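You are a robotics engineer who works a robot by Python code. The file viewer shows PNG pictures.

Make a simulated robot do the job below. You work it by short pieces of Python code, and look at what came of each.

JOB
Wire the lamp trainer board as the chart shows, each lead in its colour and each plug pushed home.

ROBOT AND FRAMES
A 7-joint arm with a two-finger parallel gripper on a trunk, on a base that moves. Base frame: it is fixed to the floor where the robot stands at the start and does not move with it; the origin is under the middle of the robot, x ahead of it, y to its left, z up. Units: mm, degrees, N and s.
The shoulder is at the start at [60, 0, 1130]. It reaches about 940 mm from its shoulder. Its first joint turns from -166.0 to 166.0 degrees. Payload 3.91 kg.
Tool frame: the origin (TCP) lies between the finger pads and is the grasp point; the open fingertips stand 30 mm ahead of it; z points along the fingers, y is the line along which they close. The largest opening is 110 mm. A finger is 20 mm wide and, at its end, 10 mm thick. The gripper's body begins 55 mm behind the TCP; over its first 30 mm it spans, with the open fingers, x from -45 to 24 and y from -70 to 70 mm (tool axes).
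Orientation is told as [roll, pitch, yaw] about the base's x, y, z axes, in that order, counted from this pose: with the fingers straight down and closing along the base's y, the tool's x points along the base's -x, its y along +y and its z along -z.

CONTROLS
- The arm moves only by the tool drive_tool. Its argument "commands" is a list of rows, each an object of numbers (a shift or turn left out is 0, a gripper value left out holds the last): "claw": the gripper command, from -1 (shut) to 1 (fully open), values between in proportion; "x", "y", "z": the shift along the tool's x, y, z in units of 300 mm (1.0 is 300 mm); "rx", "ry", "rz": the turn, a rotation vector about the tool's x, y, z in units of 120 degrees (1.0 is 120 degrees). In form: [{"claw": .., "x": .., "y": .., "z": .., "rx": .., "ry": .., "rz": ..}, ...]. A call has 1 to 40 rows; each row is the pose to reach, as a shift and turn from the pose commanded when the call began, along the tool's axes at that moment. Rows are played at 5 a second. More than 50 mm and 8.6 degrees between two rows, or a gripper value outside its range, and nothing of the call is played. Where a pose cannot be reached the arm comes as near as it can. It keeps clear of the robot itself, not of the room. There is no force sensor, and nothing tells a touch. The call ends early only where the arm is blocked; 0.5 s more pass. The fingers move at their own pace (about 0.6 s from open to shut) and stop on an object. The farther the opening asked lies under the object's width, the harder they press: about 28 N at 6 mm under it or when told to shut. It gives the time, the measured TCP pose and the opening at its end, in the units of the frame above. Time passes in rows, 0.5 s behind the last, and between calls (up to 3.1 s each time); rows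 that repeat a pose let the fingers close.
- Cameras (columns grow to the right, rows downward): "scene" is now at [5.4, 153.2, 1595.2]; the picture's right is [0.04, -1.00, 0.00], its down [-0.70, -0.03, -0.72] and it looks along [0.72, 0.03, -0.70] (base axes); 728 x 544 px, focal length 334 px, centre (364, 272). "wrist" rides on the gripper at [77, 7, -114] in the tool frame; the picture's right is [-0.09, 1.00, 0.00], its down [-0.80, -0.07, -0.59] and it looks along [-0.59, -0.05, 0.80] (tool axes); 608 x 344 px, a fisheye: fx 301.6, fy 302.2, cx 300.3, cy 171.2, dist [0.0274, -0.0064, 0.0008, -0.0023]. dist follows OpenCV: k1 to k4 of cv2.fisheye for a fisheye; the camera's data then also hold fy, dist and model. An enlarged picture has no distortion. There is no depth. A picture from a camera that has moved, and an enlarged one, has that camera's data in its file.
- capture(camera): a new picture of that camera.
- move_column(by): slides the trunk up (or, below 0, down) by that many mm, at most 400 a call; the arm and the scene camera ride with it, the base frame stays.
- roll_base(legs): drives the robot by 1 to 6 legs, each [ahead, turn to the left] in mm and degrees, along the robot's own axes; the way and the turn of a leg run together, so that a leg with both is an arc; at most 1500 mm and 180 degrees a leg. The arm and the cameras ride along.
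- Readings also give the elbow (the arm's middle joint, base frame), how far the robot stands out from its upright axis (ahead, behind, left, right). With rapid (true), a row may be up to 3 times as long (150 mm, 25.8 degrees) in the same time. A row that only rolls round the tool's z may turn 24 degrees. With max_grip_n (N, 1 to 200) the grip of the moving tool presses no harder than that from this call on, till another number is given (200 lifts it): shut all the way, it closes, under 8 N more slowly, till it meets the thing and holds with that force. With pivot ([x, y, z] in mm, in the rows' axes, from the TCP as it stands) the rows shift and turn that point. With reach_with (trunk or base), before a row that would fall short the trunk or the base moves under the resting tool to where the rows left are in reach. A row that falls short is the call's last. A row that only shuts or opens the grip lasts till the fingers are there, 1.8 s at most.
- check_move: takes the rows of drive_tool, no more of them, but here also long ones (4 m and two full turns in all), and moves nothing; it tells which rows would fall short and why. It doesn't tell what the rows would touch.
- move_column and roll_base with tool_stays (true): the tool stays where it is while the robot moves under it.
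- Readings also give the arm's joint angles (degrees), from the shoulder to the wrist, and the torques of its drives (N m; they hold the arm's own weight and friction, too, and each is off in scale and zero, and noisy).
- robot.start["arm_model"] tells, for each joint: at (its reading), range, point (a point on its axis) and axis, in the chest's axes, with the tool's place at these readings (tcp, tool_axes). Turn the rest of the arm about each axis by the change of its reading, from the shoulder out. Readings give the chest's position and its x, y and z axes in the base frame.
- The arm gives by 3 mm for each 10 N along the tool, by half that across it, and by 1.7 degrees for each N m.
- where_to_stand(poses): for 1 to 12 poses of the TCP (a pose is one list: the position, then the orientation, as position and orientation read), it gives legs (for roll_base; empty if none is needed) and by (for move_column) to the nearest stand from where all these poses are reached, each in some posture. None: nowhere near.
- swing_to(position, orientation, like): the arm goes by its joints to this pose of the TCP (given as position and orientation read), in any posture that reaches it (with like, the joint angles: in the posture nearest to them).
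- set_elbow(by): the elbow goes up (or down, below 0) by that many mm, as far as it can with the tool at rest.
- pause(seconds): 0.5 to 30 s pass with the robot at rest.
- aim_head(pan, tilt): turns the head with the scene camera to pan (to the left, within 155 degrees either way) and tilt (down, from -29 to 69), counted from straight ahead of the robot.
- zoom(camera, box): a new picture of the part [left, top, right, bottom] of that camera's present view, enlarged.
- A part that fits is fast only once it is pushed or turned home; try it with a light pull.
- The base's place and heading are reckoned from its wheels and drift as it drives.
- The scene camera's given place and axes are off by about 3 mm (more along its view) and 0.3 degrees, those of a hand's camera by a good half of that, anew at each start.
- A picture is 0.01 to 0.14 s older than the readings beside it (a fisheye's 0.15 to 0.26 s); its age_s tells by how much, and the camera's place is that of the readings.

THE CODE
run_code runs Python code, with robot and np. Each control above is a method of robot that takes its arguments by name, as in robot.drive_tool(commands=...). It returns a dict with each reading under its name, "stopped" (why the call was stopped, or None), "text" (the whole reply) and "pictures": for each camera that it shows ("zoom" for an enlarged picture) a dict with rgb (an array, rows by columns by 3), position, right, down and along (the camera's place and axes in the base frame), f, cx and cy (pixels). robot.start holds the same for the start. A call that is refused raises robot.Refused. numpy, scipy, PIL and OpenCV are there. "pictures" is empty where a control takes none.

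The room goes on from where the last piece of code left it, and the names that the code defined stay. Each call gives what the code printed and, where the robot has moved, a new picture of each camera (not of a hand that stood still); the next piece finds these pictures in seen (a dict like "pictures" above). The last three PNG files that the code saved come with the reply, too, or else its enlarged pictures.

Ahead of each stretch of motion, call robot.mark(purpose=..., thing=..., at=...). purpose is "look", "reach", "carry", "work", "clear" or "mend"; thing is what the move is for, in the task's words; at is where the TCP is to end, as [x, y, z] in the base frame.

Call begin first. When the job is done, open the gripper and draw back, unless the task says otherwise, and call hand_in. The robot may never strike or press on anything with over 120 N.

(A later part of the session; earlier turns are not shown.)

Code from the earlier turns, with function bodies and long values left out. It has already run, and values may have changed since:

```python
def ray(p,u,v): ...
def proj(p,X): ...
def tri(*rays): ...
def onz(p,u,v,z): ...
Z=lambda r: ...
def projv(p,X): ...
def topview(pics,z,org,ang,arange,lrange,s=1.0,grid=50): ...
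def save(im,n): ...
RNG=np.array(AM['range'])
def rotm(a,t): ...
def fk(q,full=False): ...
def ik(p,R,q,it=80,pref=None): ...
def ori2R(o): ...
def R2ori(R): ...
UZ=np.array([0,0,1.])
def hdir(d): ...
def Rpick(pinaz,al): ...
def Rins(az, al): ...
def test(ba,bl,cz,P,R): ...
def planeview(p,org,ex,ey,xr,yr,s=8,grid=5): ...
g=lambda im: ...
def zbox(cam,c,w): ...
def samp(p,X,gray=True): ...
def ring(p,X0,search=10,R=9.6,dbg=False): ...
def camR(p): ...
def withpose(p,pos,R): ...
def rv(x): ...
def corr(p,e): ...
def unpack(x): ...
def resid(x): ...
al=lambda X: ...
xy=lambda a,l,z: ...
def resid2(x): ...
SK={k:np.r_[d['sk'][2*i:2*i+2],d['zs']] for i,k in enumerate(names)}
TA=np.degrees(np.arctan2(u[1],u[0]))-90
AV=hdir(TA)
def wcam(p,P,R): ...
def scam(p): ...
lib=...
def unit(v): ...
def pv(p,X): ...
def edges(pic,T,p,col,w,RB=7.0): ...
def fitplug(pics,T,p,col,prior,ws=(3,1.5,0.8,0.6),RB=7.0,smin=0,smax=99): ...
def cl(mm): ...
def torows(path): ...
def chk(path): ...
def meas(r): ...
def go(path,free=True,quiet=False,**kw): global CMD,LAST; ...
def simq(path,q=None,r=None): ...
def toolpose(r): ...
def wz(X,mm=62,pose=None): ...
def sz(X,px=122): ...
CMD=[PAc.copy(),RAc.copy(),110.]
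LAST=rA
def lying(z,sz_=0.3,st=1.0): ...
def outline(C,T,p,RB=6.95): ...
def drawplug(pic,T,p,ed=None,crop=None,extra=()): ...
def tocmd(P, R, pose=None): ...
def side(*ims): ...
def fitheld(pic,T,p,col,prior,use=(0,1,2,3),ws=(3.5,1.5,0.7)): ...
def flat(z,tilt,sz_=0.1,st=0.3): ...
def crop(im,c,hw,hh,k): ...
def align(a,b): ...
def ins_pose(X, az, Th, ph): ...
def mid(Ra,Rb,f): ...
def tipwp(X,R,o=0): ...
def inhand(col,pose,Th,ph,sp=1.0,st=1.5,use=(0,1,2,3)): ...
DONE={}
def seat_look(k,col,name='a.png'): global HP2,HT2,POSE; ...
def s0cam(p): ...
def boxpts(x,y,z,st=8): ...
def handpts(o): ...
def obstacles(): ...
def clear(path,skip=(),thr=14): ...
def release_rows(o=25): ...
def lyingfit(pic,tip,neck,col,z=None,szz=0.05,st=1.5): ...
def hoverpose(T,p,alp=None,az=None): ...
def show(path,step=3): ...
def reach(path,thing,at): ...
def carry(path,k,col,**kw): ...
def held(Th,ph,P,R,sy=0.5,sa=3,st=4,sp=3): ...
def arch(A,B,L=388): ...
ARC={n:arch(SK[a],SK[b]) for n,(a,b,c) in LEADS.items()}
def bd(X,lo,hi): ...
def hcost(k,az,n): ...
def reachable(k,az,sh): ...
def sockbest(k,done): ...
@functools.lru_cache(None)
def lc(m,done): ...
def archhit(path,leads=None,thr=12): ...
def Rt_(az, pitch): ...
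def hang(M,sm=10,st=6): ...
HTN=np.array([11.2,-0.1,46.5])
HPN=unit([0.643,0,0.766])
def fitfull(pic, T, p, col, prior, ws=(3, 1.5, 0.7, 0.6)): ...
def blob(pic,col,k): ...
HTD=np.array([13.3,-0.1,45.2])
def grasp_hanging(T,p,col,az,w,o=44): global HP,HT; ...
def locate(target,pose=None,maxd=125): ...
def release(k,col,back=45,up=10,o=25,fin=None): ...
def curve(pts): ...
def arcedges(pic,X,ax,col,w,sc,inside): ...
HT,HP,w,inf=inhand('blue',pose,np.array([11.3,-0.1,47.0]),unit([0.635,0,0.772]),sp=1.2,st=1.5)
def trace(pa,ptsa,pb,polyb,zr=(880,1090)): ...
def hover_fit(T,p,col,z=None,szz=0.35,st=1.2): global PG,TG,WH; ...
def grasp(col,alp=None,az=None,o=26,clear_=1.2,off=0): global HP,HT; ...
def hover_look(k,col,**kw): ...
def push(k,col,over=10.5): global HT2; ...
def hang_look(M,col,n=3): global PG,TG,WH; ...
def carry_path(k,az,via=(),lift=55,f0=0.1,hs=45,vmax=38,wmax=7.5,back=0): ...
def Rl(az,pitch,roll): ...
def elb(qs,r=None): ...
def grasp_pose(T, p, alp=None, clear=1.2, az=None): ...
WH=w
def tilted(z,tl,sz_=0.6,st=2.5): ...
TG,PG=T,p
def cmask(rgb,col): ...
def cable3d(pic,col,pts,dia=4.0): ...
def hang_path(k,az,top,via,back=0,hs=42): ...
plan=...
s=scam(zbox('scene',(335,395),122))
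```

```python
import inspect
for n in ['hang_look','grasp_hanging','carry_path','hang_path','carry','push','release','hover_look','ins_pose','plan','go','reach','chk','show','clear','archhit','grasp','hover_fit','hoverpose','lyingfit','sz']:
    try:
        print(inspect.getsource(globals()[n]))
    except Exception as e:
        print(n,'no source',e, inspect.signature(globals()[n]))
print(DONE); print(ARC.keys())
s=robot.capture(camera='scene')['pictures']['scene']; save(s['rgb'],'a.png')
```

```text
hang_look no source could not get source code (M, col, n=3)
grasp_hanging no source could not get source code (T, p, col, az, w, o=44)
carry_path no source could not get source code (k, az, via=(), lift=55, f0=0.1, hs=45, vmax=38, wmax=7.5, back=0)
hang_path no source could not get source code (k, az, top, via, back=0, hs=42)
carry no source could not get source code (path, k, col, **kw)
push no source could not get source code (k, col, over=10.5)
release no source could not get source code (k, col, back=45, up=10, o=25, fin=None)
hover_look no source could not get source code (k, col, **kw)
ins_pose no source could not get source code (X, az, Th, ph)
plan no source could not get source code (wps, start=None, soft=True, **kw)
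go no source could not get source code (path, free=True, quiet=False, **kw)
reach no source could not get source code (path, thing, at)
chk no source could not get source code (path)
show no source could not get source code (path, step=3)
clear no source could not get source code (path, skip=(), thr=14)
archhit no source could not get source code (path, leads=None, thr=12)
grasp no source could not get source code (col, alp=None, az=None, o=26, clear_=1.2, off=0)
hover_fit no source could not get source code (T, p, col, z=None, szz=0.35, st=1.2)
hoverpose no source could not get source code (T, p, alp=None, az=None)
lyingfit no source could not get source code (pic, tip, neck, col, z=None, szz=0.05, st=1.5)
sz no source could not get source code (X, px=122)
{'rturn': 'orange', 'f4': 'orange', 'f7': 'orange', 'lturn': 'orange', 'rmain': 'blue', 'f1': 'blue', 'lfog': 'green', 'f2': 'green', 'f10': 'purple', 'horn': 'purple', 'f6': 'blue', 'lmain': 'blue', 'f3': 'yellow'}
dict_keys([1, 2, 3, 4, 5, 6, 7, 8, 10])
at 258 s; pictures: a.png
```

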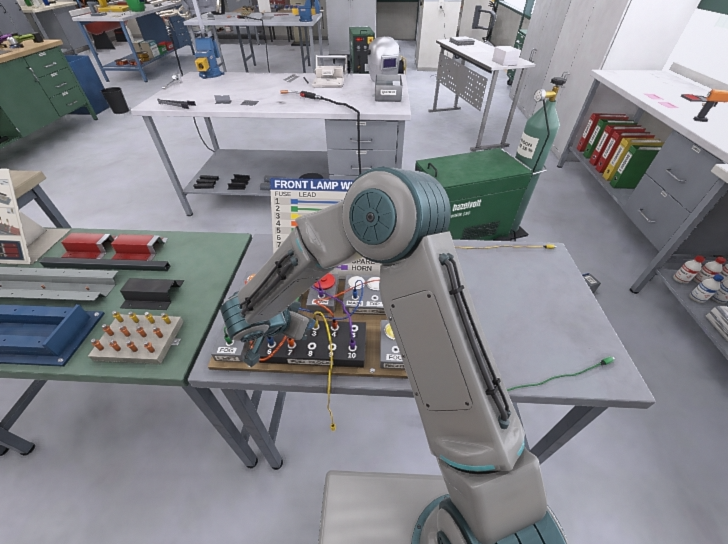

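```python
s=robot.zoom(camera='scene',box=[273,330,393,450])['pictures']['zoom']
save(s['rgb'],'a.png'); print(s['rgb'].shape, s['f'], s['cx'], s['cy'])
print(CMD[0],al(CMD[0]),CMD[2]); print(HTN,HPN,HT,HP)
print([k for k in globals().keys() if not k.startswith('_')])
```

```text
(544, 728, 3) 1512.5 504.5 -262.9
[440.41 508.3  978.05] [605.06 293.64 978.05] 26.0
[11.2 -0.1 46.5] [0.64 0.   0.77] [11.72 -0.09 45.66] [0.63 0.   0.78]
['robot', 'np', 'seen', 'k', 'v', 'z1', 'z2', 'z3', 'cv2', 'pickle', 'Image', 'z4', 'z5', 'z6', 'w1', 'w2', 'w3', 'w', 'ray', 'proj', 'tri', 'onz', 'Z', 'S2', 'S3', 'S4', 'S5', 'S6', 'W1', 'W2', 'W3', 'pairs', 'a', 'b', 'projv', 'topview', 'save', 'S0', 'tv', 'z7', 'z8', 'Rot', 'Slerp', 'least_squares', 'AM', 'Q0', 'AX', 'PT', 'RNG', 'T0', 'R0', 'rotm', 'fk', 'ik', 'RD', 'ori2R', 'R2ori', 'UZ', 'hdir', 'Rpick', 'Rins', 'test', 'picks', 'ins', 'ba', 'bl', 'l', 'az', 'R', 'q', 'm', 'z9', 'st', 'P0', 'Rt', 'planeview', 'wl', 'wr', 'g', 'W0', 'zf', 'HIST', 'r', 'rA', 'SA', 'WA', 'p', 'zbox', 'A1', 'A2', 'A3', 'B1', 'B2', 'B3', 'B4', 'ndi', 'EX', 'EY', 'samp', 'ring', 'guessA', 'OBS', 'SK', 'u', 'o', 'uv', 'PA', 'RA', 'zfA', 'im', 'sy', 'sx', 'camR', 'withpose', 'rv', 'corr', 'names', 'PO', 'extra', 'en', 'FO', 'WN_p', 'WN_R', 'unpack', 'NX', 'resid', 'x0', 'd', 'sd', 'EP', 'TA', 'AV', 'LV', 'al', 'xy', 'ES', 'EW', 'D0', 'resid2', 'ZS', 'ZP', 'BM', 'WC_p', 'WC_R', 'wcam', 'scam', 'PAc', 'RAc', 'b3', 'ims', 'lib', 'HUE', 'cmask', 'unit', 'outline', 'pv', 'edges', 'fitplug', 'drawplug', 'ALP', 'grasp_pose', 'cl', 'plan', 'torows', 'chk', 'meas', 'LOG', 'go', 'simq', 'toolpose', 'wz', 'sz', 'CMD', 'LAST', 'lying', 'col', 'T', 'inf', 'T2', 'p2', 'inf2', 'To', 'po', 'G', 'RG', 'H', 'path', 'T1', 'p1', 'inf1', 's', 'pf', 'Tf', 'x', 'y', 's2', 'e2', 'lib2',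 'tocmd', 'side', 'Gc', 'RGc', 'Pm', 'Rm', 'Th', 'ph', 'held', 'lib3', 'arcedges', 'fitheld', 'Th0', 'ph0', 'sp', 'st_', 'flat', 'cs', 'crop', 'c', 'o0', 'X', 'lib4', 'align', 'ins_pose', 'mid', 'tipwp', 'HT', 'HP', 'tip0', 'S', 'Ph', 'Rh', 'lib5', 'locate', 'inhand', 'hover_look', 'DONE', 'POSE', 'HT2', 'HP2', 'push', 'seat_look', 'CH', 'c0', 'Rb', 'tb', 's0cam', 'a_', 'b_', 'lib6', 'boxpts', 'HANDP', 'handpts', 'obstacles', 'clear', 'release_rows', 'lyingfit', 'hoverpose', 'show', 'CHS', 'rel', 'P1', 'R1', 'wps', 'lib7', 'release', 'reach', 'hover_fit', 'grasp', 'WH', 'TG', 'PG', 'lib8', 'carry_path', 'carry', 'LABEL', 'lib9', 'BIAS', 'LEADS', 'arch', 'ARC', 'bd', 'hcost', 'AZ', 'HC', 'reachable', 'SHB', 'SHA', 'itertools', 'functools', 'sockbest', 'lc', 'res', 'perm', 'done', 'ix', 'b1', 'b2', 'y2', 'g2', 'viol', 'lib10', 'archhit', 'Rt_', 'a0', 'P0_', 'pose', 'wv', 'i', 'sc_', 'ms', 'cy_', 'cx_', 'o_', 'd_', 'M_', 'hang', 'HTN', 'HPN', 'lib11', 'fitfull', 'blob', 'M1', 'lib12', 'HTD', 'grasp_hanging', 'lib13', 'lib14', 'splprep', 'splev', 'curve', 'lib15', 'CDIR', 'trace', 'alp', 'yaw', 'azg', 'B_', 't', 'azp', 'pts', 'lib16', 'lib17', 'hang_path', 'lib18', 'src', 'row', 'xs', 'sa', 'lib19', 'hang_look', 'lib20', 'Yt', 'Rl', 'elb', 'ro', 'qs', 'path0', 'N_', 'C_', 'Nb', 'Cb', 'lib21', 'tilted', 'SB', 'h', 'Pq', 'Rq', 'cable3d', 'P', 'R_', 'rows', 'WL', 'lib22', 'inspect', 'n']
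at 258 s; pictures: a.png
```

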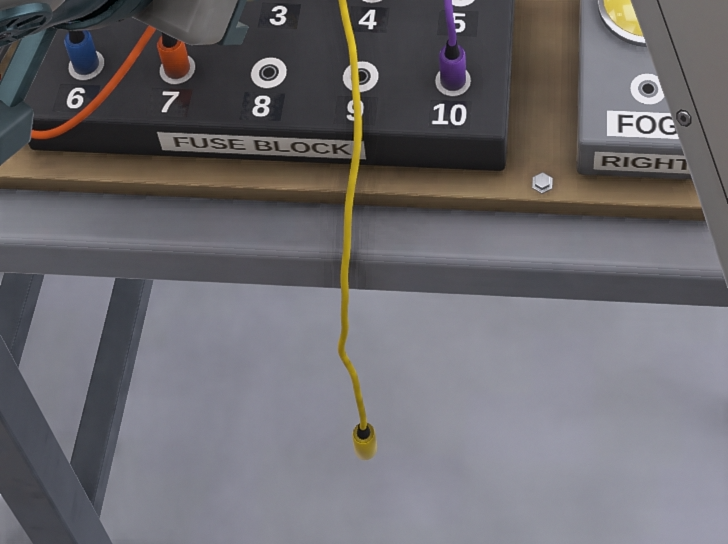

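```python
import dis
s=scam(s) if False else s
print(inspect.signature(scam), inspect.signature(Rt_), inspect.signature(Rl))
s=sz(xy(493,225,700),140)
save(s['rgb'],'a.png')
c=blob(s,'yellow',11); print(c)
for a_ in (470,480,493,500):
    o_,d_=ray(s,*c);M_=o_+d_*(a_-o_@AV)/(d_@AV);print(al(M_))
print(lib[:3000])
```

```text
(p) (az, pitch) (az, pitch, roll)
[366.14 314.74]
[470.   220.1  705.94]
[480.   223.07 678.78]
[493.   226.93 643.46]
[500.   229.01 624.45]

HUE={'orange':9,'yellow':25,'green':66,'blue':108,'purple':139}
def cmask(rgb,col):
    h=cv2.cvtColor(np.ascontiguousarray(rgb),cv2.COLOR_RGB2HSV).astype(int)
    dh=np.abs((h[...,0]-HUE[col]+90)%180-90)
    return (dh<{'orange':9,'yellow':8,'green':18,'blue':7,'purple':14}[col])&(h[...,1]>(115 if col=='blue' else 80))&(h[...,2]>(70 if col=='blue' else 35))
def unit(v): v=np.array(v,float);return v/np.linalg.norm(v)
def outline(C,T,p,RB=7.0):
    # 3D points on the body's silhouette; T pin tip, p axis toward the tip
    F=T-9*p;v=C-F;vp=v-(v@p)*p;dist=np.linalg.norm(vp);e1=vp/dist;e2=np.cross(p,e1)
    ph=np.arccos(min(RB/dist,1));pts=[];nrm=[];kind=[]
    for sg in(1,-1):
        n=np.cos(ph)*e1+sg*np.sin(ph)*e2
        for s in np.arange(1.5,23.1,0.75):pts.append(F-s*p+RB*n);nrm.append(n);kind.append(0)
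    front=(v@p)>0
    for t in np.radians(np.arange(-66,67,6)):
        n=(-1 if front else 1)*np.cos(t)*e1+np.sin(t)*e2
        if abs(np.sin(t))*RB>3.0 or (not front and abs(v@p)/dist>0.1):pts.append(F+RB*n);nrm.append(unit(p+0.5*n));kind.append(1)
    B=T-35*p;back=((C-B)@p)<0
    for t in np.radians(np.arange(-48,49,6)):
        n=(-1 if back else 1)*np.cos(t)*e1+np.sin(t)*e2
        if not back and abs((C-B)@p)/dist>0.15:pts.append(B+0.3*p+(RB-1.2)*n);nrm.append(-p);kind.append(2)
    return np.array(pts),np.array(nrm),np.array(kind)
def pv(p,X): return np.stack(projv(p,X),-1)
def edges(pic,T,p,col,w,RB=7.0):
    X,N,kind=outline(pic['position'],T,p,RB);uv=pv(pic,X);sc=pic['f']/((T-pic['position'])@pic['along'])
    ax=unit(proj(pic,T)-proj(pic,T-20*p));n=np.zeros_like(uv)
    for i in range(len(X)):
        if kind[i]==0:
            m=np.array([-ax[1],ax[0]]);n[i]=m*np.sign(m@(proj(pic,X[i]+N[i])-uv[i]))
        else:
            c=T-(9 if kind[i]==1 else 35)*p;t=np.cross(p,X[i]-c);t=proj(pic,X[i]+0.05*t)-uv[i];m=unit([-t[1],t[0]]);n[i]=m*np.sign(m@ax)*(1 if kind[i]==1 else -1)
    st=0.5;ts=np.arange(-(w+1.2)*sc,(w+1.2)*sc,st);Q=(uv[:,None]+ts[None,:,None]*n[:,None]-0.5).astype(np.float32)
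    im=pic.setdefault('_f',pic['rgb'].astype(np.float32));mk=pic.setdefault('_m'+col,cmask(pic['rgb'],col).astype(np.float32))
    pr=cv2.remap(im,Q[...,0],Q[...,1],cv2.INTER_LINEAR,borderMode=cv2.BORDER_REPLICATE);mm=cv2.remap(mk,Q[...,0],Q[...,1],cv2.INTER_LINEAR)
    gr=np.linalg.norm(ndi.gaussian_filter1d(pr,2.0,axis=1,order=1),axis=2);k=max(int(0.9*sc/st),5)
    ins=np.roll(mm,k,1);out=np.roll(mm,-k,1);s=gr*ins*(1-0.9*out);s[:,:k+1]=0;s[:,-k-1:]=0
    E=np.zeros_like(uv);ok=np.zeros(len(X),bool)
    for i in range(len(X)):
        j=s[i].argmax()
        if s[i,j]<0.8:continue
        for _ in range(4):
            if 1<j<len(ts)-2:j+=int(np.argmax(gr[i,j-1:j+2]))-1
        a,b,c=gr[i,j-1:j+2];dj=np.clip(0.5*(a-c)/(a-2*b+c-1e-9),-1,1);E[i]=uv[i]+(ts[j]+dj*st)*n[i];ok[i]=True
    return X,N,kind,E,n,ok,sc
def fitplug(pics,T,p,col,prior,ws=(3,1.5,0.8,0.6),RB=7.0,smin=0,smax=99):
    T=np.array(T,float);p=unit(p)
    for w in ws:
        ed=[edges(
at 258 s; pictures: a.png
```

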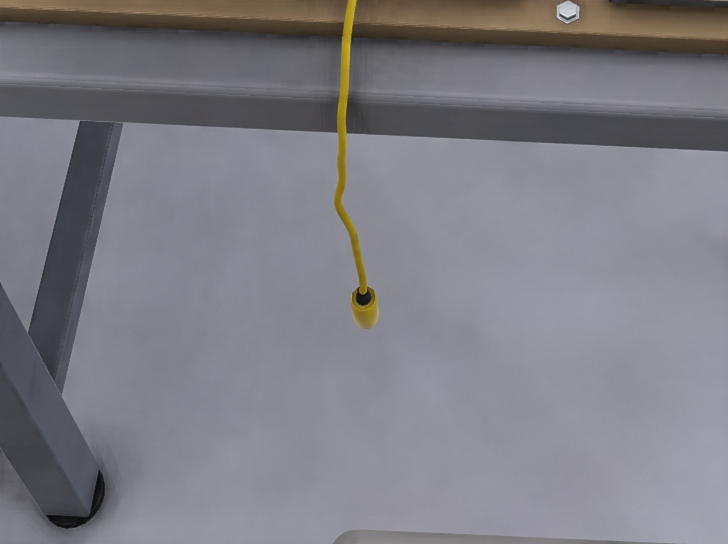

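```python
o_,d_=ray(s,*c);M_=o_+d_*(492-o_@AV)/(d_@AV);l=al(M_)[1];print(al(M_))
R1=CMD[1]
for az in (-25,-35):
    G,RG=ins_pose(M_-22.5*UZ,az,HTN,HPN);H=G-50*RG[:,2]-15*hdir(TA+az)
    wps=[(xy(480,l+70,985),mid(R1,RG,0.3),34),(xy(420,l+55,870),mid(R1,RG,0.8),44),(H,RG,44)]
    path=plan(wps);print(az,al(G),al(H));clear(path);show(path+plan([(G,RG,30)],start=path[-1]))
    archhit(path,[7,6,3])
```

```text
[492.   226.63 646.18]
-25 [472.72 235.73 666.49] [429.99 255.66 704.79]
close: {}
19 rows: every row is in reach
[[ -26.   40.   34.  113.  -79.   60.  139.    0.]
 [ -47.   32.   22.  124.  -69.   56.  148.    0.]
 [ -72.   44.    1.  128.  -72.   42.  168.    0.]
 [-102.   71.  -31.  122.  -46.   10.  159.    0.]
 [-106.   82.  -34.  117.  -10.    4.  129.    0.]
 [-103.   87.  -34.  115.    5.    1.  114.    0.]
 [-100.   89.  -34.  113.   14.   -0.  105.    0.]]
arches: {(7, 'fing'): (1, 1)} of 14
-35 [474.59 238.94 666.49] [435.97 265.99 704.79]
close: {}
19 rows: every row is in reach
[[ -26.   40.   34.  113.  -79.   61.  139.    0.]
 [ -48.   32.   21.  122.  -66.   57.  148.    0.]
 [ -74.   44.   -2.  125.  -61.   43.  164.    0.]
 [ -96.   69.  -27.  118.  -34.   19.  151.    0.]
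 [-100.   80.  -32.  112.   -7.   14.  130.    0.]
 [ -99.   85.  -33.  110.    6.   11.  118.    0.]
 [ -97.   88.  -34.  109.   13.    9.  110.    0.]]
arches: {(7, 'fing'): (1, 1)} of 14
at 258 s; pictures: scene, wrist
```

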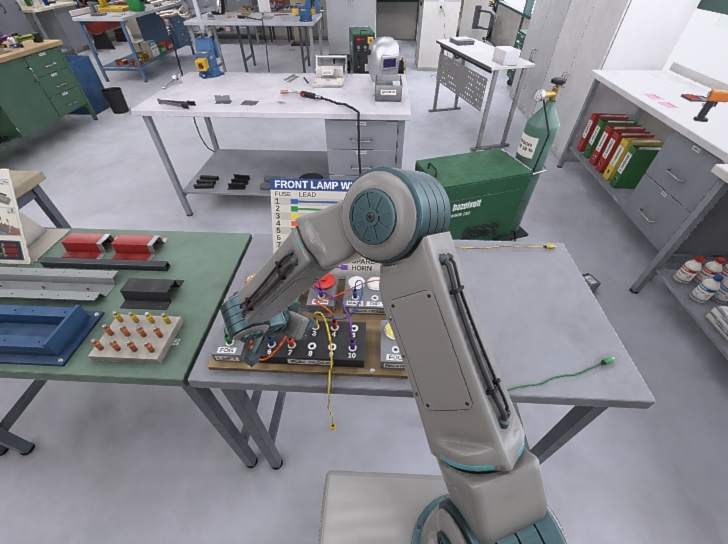

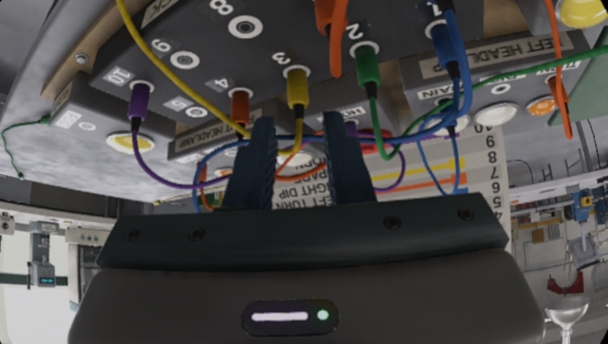

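```python
az=-32
G,RG=ins_pose(M_-22.5*UZ,az,HTN,HPN);H=G-50*RG[:,2]-15*hdir(TA+az)
wps=[(xy(545,288,1000),mid(R1,RG,0.15),30),(xy(470,l+65,975),mid(R1,RG,0.4),36),(xy(422,l+55,865),mid(R1,RG,0.8),44),(H,RG,44)]
path=plan(wps);clear(path);archhit(path,[7,6,3]);print(chk(path))
r=reach(path,'yellow lead, second plug',G)
hang_look(M_,'yellow')
```

```text
close: {}
arches: {} of 14
14 rows: every row is in reach
every row is in reach
t 261.6 at [434.24 263.19 706.  ] err [0.24 0.19 1.21] rot [-0.22 -0.2  -0.17] open 43.4 q [-92.5, 75.4, -22.7, 113.7, -51.7, 17.6, 168.2] chest z 1126.2
[492.59 223.65 655.99] [-0.01  0.03 -1.  ] [-0.03, -0.05, 0.02, 0.03] [11, 11, 11, 58]
[492.58 223.68 656.01] [-0.02  0.03 -1.  ] [-0.04, -0.02, 0.02, 0.02] [11, 11, 11, 58]
[492.6  223.67 656.01] [-0.01  0.03 -1.  ] [-0.03, -0.03, 0.02, 0.02] [11, 11, 11, 58]
at 262 s; pictures: scene, wrist, a.png
```

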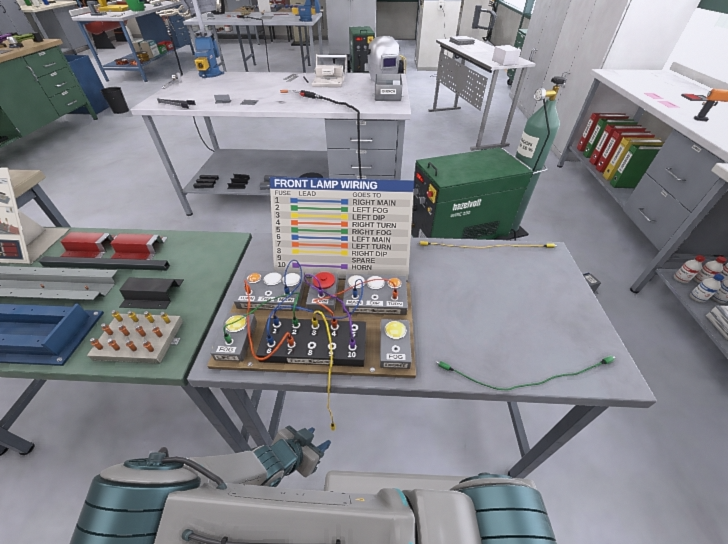

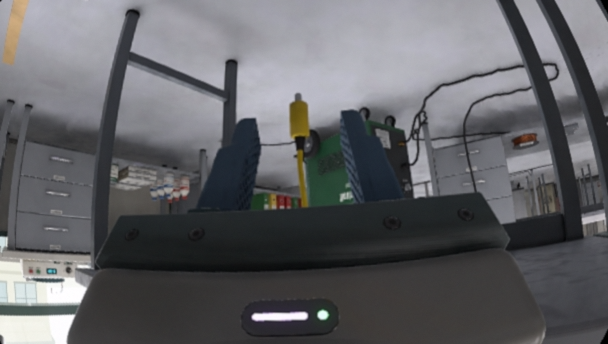

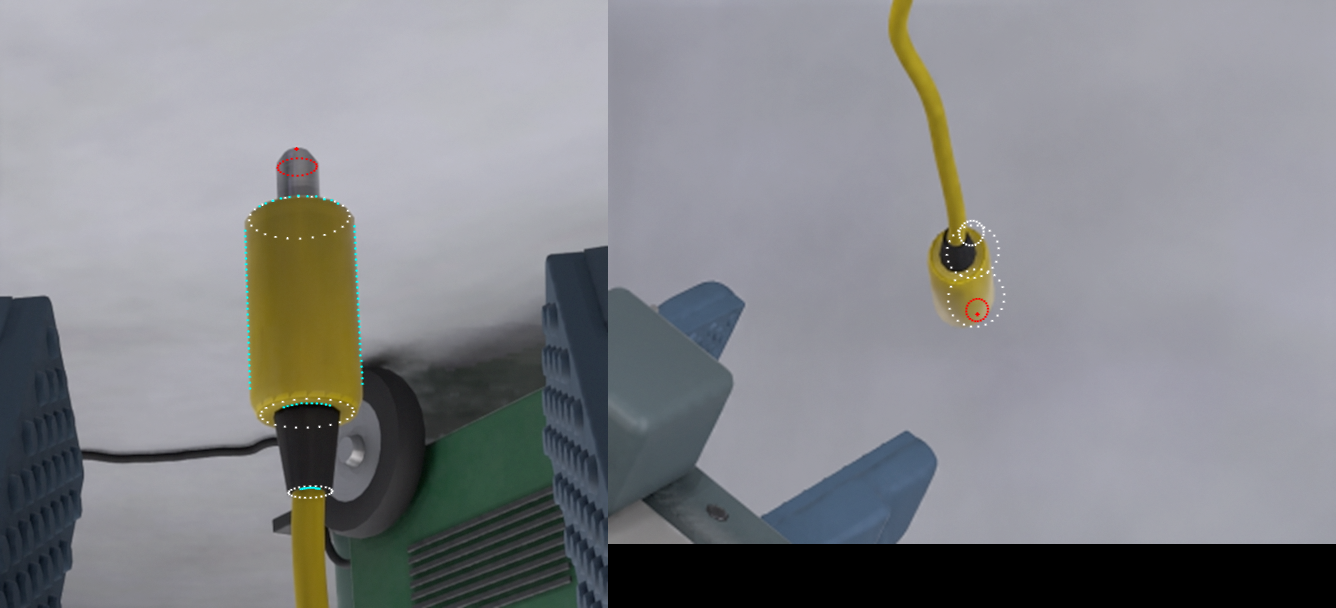

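```python
print(RNG)
T=TG-2.5*unit(TG-WH['position']);p=PG
RG=Rins(TA+az,50);RG=align(RG@HPN,p)@RG;G=T-RG@HTD;Gc,RGc=tocmd(G,RG)
pp=plan([(Gc-14*RG[:,2],RGc,38),(Gc,RGc,30)],vmax=30,vend=6);show(pp,1);print(al(G))
s=sz(xy(680,370,930),330);save(s['rgb'],'a.png')
```

```text
[[-164.  164.]
 [ -84.  118.]
 [-147.  147.]
 [   2.  147.]
 [-164.  164.]
 [-115.  115.]
 [-172.  172.]]
6 rows: every row is in reach
[[-97.  78. -29. 115. -34.  11. 153.   0.]
 [-98.  81. -32. 115. -22.   7. 141.   0.]
 [-97.  83. -33. 115. -13.   4. 132.   0.]
 [-96.  84. -33. 114.  -6.   3. 126.   0.]
 [-96.  85. -33. 114.  -0.   3. 120.   0.]
 [-96.  85. -33. 114.   4.   3. 116.   0.]]
[475.14 234.32 678.41]
at 262 s; pictures: scene, wrist, a.png
```

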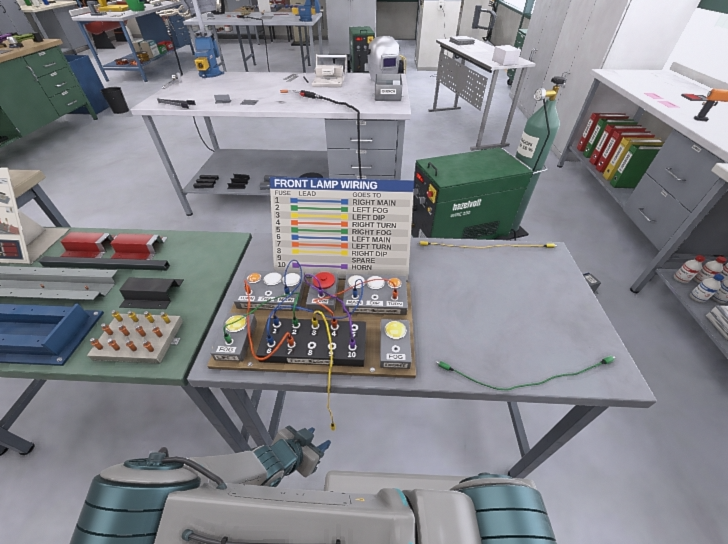

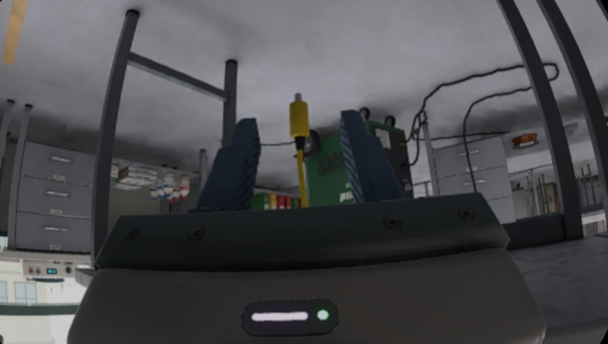

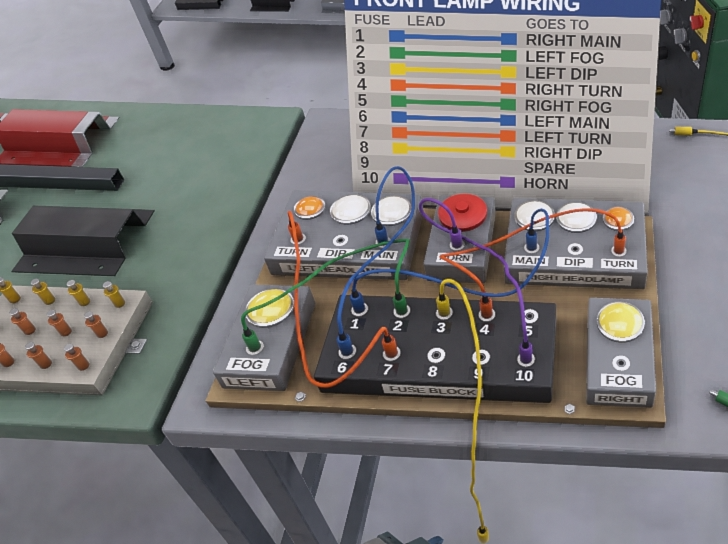

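```python
TG=TG-0.8*unit(TG-WH['position'])
grasp_hanging(TG,PG,'yellow',az,WH)
```

```text
t 263.5 at [474.85 234.57 677.7 ] err [-0.26  0.49  0.23] rot [0.12 0.24 0.02] open 12.7 q [-94.3, 83.6, -31.7, 113.8, -37.6, 3.1, 156.0] chest z 1123.8
in hand [12.53 -0.11 45.36] [ 0.63 -0.    0.78] moved [-0.77 -0.01  0.16] [0.02, -0.03, 0.03, 0.13] [11, 11, 11, 5]
at 264 s; pictures: scene, wrist, a.png
```

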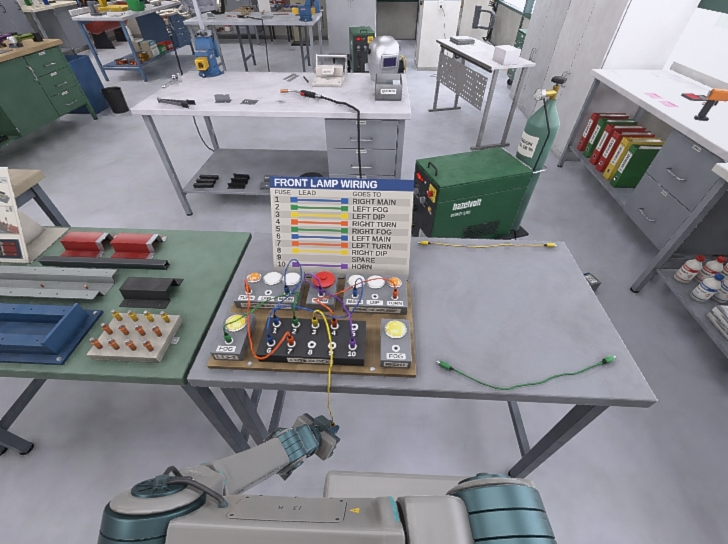

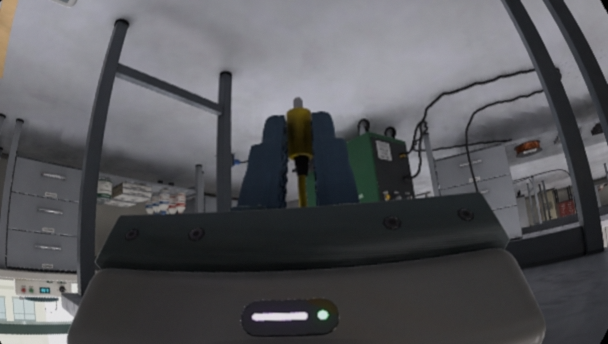

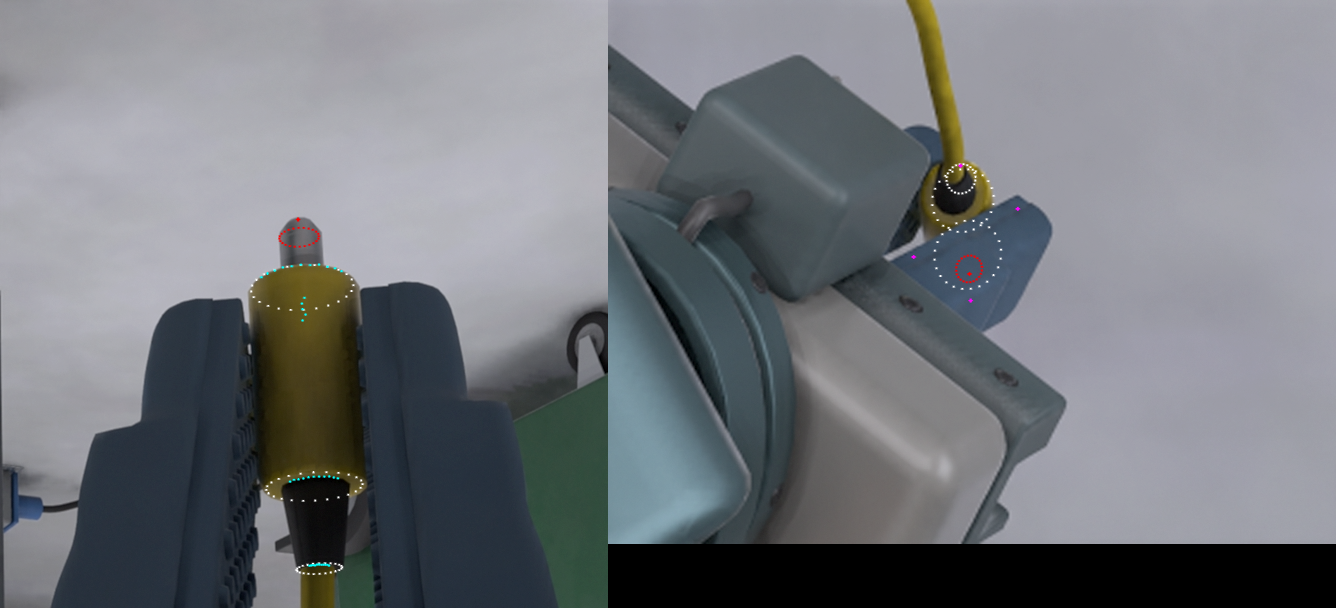

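```python
for n in (1,2,6,7): print(n,np.array([al(x) for x in ARC[n][::max(len(ARC[n])//9,1)]]).round(0).tolist())
tip0=al(CMD[0]+CMD[1]@HT);print(tip0)
for az in (5,-5,-12,-20):
    path=carry_path('ldip',az,via=[(xy(468,226,tip0[2]+55),0),(xy(460,240,830),0.3),(xy(490,285,1005),0.7),(xy(660,405,1040),1.0)],lift=0,hs=62)
    Pe,Re=ins_pose(SK['ldip']-9.5*UZ,az,HT,HP)
    print('az',az);clear(path+[(Pe,Re,0)],skip=('lamps',));archhit(path+[(Pe,Re,0)],[1,2,6,7]);show(path,5)
```

```text
1 [[650.0, 375.0, 935.0], [652.0, 352.0, 967.0], [647.0, 310.0, 973.0], [632.0, 272.0, 976.0], [620.0, 232.0, 985.0], [627.0, 191.0, 990.0], [658.0, 164.0, 992.0], [697.0, 149.0, 1002.0], [737.0, 152.0, 999.0], [760.0, 166.0, 971.0]]
2 [[592.0, 480.0, 935.0], [614.0, 466.0, 956.0], [651.0, 443.0, 943.0], [690.0, 435.0, 935.0], [730.0, 424.0, 925.0], [764.0, 401.0, 917.0], [773.0, 365.0, 923.0], [744.0, 340.0, 945.0], [708.0, 327.0, 962.0], [666.0, 325.0, 966.0]]
6 [[592.0, 375.0, 935.0], [626.0, 369.0, 945.0], [660.0, 359.0, 944.0], [695.0, 349.0, 939.0], [730.0, 341.0, 935.0], [766.0, 341.0, 938.0], [796.0, 347.0, 958.0], [804.0, 359.0, 996.0], [774.0, 369.0, 997.0], [753.0, 373.0, 972.0]]
7 [[592.0, 325.0, 935.0], [574.0, 335.0, 953.0], [548.0, 361.0, 928.0], [540.0, 395.0, 914.0], [564.0, 422.0, 904.0], [601.0, 440.0, 900.0], [639.0, 448.0, 904.0], [674.0, 454.0, 917.0], [706.0, 458.0, 937.0], [740.0, 472.0, 955.0]]
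[490.78 225.37 634.08]
az 5
close: {}
arches: {(2, 'fing'): (22, 25)} of 26
25 rows: every row is in reach
[[-106.   64.  -41.  131.   -5.    3.  112.    0.]
 [-120.   38.  -63.  136.  -17.   16.   95.    0.]
 [ -89.   28.  -40.  112.  -33.   26.   84.    0.]
 [ -59.   45.  -18.   84.  -31.   27.   69.    0.]
 [ -58.   53.  -19.   83.  -37.   20.   78.    0.]]
az -5
close: {}
arches: {(2, 'fing'): (22, 25), (2, 'cam'): (25, 25)} of 26
25 rows: every row is in reach
[[-105.   64.  -41.  131.   -4.    5.  113.    0.]
 [-118.   38.  -61.  134.  -17.   21.   99.    0.]
 [ -89.   31.  -39.  108.  -31.   34.   90.    0.]
 [ -60.   47.  -20.   79.  -30.   35.   78.    0.]
 [ -58.   56.  -18.   78.  -36.   30.   86.    0.]]
az -12
close: {}
arches: {(2, 'fing'): (22, 25), (2, 'cam'): (23, 25), (7, 'fing'): (25, 25)} of 26
25 rows: every row is in reach
[[-105.   64.  -41.  130.   -4.    6.  113.    0.]
 [-117.   38.  -59.  132.  -17.   24.  102.    0.]
 [ -88.   32.  -38.  105.  -29.   39.   93.    0.]
 [ -61.   50.  -20.   75.  -29.   42.   82.    0.]
 [ -58.   58.  -17.   73.  -35.   37.   90.    0.]]
az -20
close: {('fing', 'domes'): (13.1, 25)}
arches: {(2, 'fing'): (22, 25), (2, 'cam'): (23, 25), (7, 'fing'): (24, 25)} of 26
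25 rows: every row is in reach
[[-104.   63.  -40.  129.   -4.    8.  114.    0.]
 [-115.   38.  -58.  130.  -16.   28.  104.    0.]
 [ -87.   34.  -37.  101.  -27.   45.   97.    0.]
 [ -61.   53.  -21.   69.  -27.   50.   87.    0.]
 [ -58.   60.  -17.   67.  -32.   45.   94.    0.]]
at 264 s; pictures: scene, wrist
```

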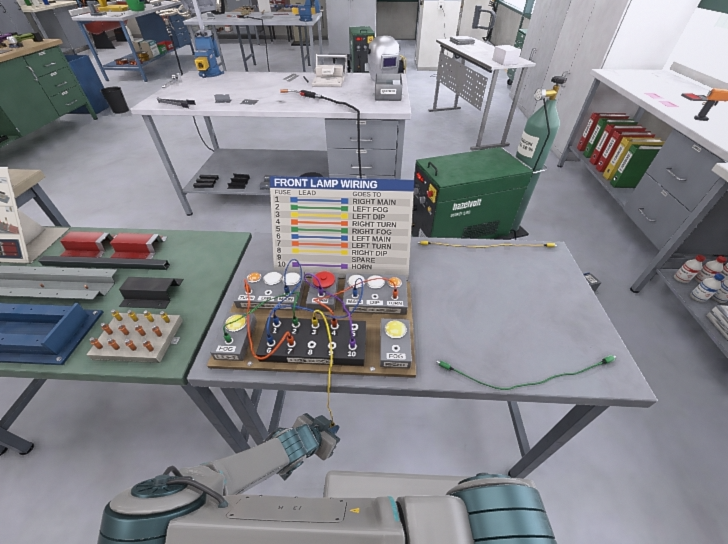

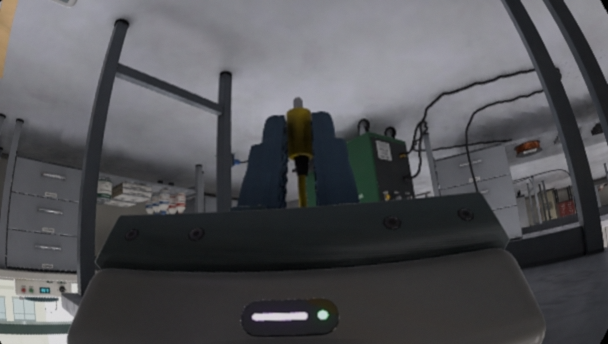

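```python
az=-3
path=carry_path('ldip',az,via=[(xy(468,226,tip0[2]+55),0),(xy(460,240,830),0.3),(xy(490,285,1005),0.7),(xy(670,405,1035),1.0)],lift=0,hs=62)
clear(path);print(chk(path))
carry(path,'ldip','yellow')
```

```text
close: {}
25 rows: every row is in reach
every row is in reach
t 269.0 at [734.96 425.86 948.2 ] err [-0.12  0.76 -1.99] rot [-0.04 -0.18 -0.01] open 12.7 q [-62.6, 56.8, -24.9, 78.7, -26.1, 26.1, 77.9] chest z 1123.8
rings [('ldip', 9.54, 60)] fix [1.64 0.98 0.35] [ 0.   -0.04  0.  ] rms 0.27
in hand [12.46 -0.09 45.42] [0.63 0.   0.78] moved [-0.07  0.03  0.05] [0.04, 0.02, -0.01, -0.1] [11, 11, 11, 7]
tip - socket [-0.52  0.93  6.74] tilt [ 0.32 -0.01]
at 269 s; pictures: scene, wrist, a.png
```

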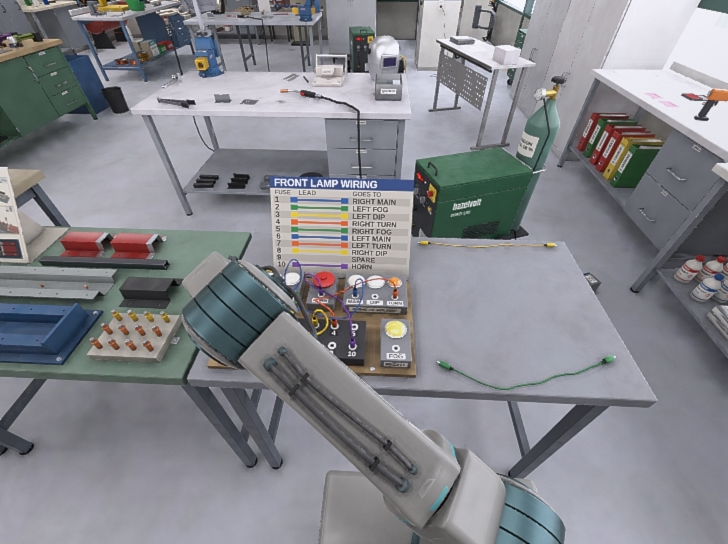

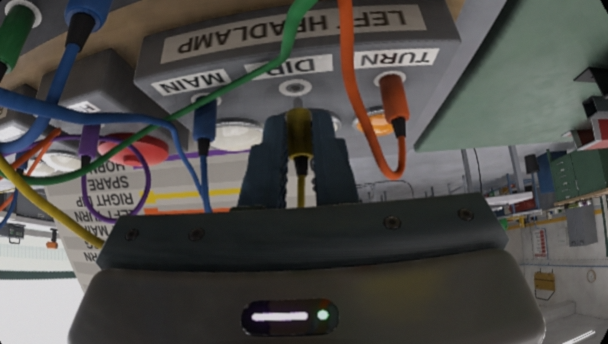

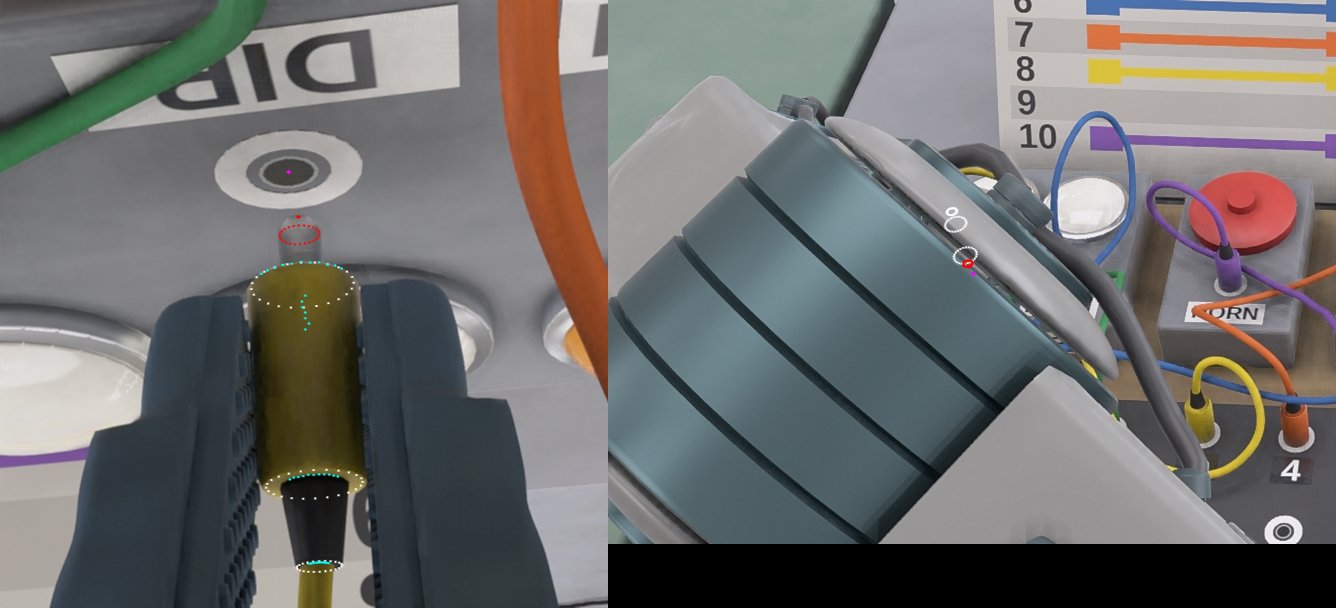

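```python
push('ldip','yellow',11.5)
```

```text
t 270.6 at [735.35 425.25 932.1 ] err [-0.74  0.91 10.53] rot [ 0.26 -0.64  0.05] open 12.7 q [-63.1, 58.9, -26.0, 78.5, -26.1, 24.2, 79.3] chest z 1124.0
rings [] fix [0. 0. 0.] [0. 0. 0.] rms 0.0
in hand [12.41 -0.15 45.26] [ 0.62 -0.    0.78] moved [-0.28 -0.09  0.39] [0.04, 0.03, -0.01, 0.07] [11, 11, 11, 29]
front face - socket [-1.7  -0.51  0.1 ] tilt [1.29 0.18] torques [1.36, -9.5, -1.09, -1.76, 0.47, -0.07, -0.03]
at 271 s; pictures: scene, wrist, a.png
```

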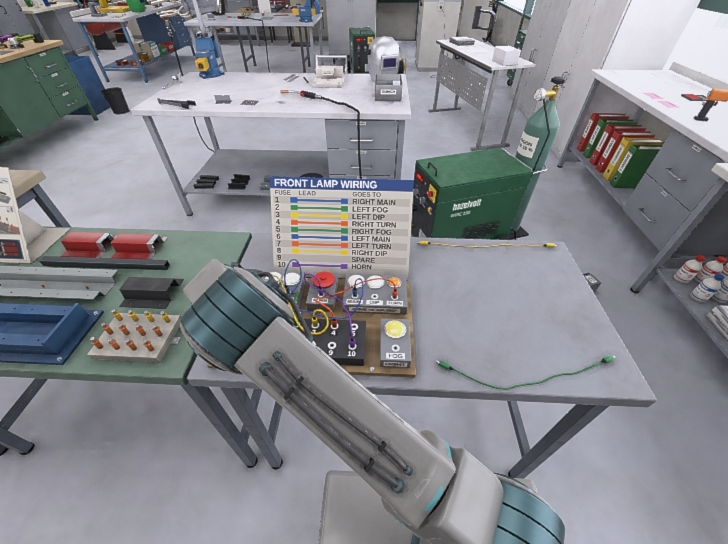

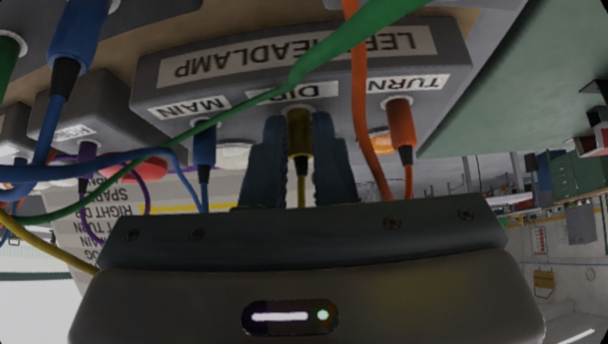

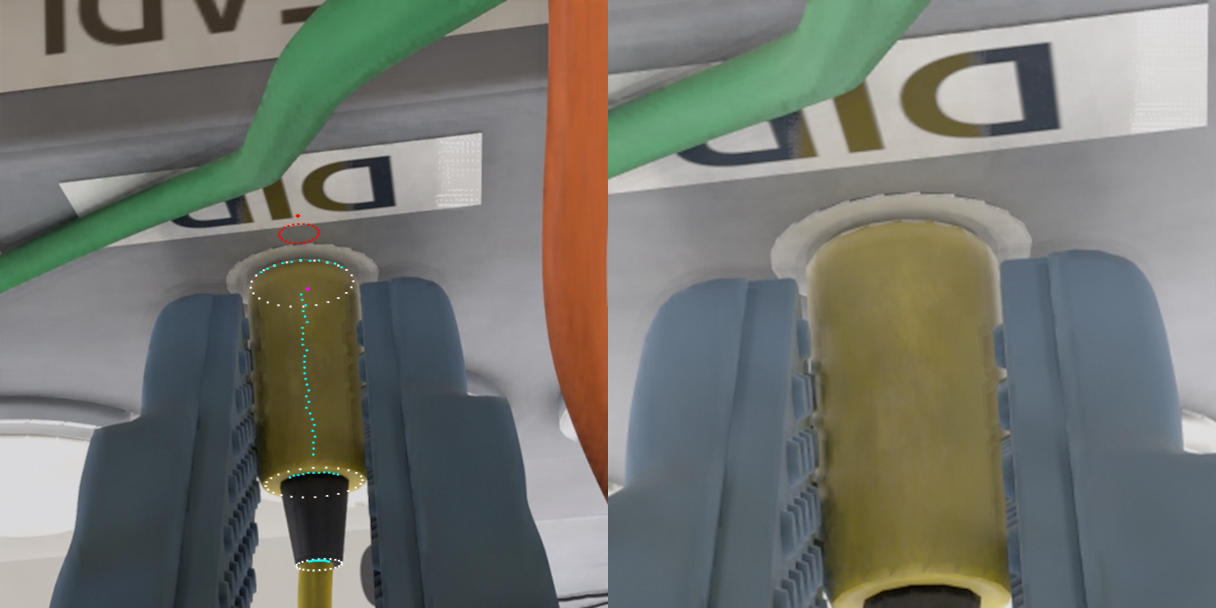

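```python
robot.capture(camera='wrist')
P,R=toolpose(LAST);F=P+R@(HT-9.5*HP)
w=wz(F,50);print(w['f']/((F-w['position'])@w['along']), al(w['position']-F))
im=w['rgb'];col_=im[:,290:318].mean(1)
for y in range(200,300,3):print(y,col_[y].round(0))
save(im,'a.png')
```

```text
11.775940020617083 [-151.8    14.7    70.37]
200 [170. 164. 153.]
203 [175. 168. 157.]
206 [174. 168. 157.]
209 [174. 167. 156.]
212 [172. 165. 154.]
215 [172. 165. 154.]
218 [170. 164. 153.]
221 [171. 165. 153.]
224 [171. 165. 153.]
227 [121. 117. 109.]
230 [88. 85. 79.]
233 [88. 85. 79.]
236 [89. 86. 81.]
239 [89. 86. 80.]
242 [88. 84. 78.]
245 [87. 84. 77.]
248 [85. 82. 75.]
251 [82. 78. 71.]
254 [81. 77. 72.]
257 [128. 122. 112.]
260 [137. 129. 113.]
263 [130. 122. 105.]
266 [119. 111.  96.]
269 [99. 93. 82.]
272 [83. 79. 70.]
275 [67. 62. 53.]
278 [85. 78. 64.]
281 [92. 79. 40.]
284 [102.  88.  41.]
287 [106.  91.  44.]
290 [104.  89.  42.]
293 [101.  86.  38.]
296 [99. 84. 36.]
299 [97. 83. 37.]
at 271 s; pictures: a.png
```

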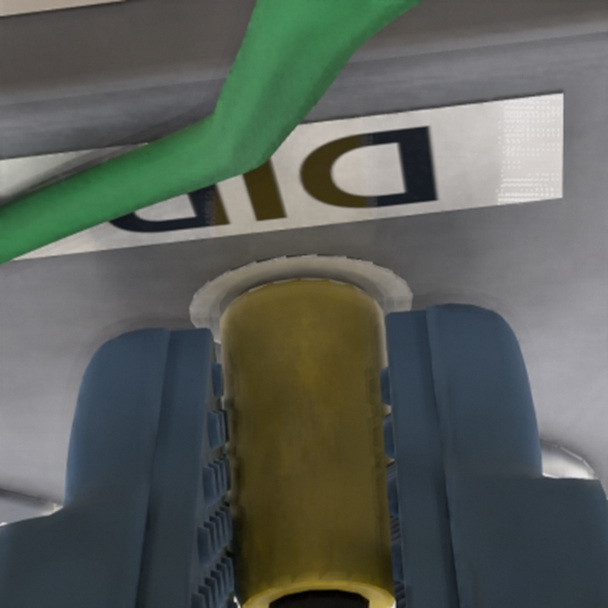

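```python
w2=wz(SK['lturn'],50);print(w2['f']/((SK['lturn']-w2['position'])@w2['along']), al(w2['position']-SK['lturn']))
w3=wz(F,26);w4=wz(SK['lturn'],26)
save(side(w['rgb'],w2['rgb']),'a.png');save(side(w3['rgb'],w4['rgb']),'b.png')
```

```text
11.111479482786946 [-153.92  -40.78   70.59]
at 271 s; pictures: a.png, b.png
```

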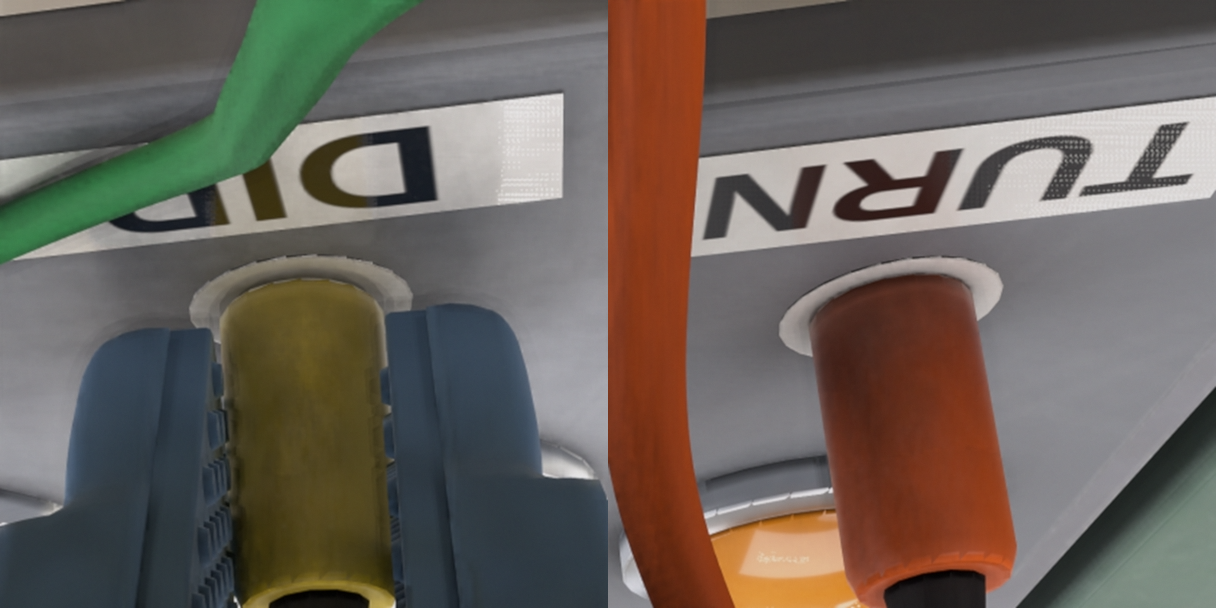

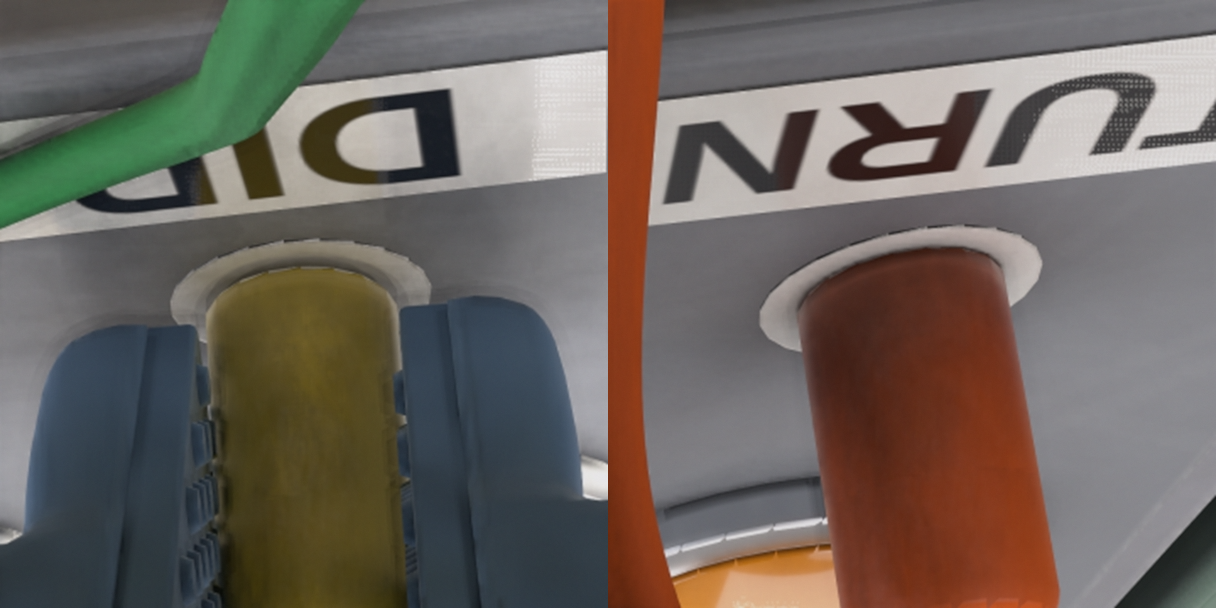

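```python
P_,R_=CMD[0].copy(),CMD[1]
h_=hdir(TA+az)
go([(P_+1.5*h_-1.0*UZ,R_,0),(P_+2.6*h_-2.5*UZ,R_,0)],free=False)
robot.capture(camera='wrist')
P,R=toolpose(LAST);F=P+R@(HT-9.5*HP);print(al(F-SK['ldip']),np.degrees(al(R@HP)))
w3=wz(F,26);w4=wz(SK['lturn'],26);save(side(w3['rgb'],w4['rgb']),'b.png')
```

```text
t 271.3 at [735.39 425.34 932.1 ] err [-3.29  1.14 13.03] rot [ 0.18 -0.64  0.09] open 12.7 q [-63.0, 59.0, -26.0, 78.3, -26.0, 24.3, 79.2] chest z 1124.5
[-2.04 -0.36  0.22] [  0.79   0.19 -57.29]
at 271 s; pictures: scene, wrist, b.png
```

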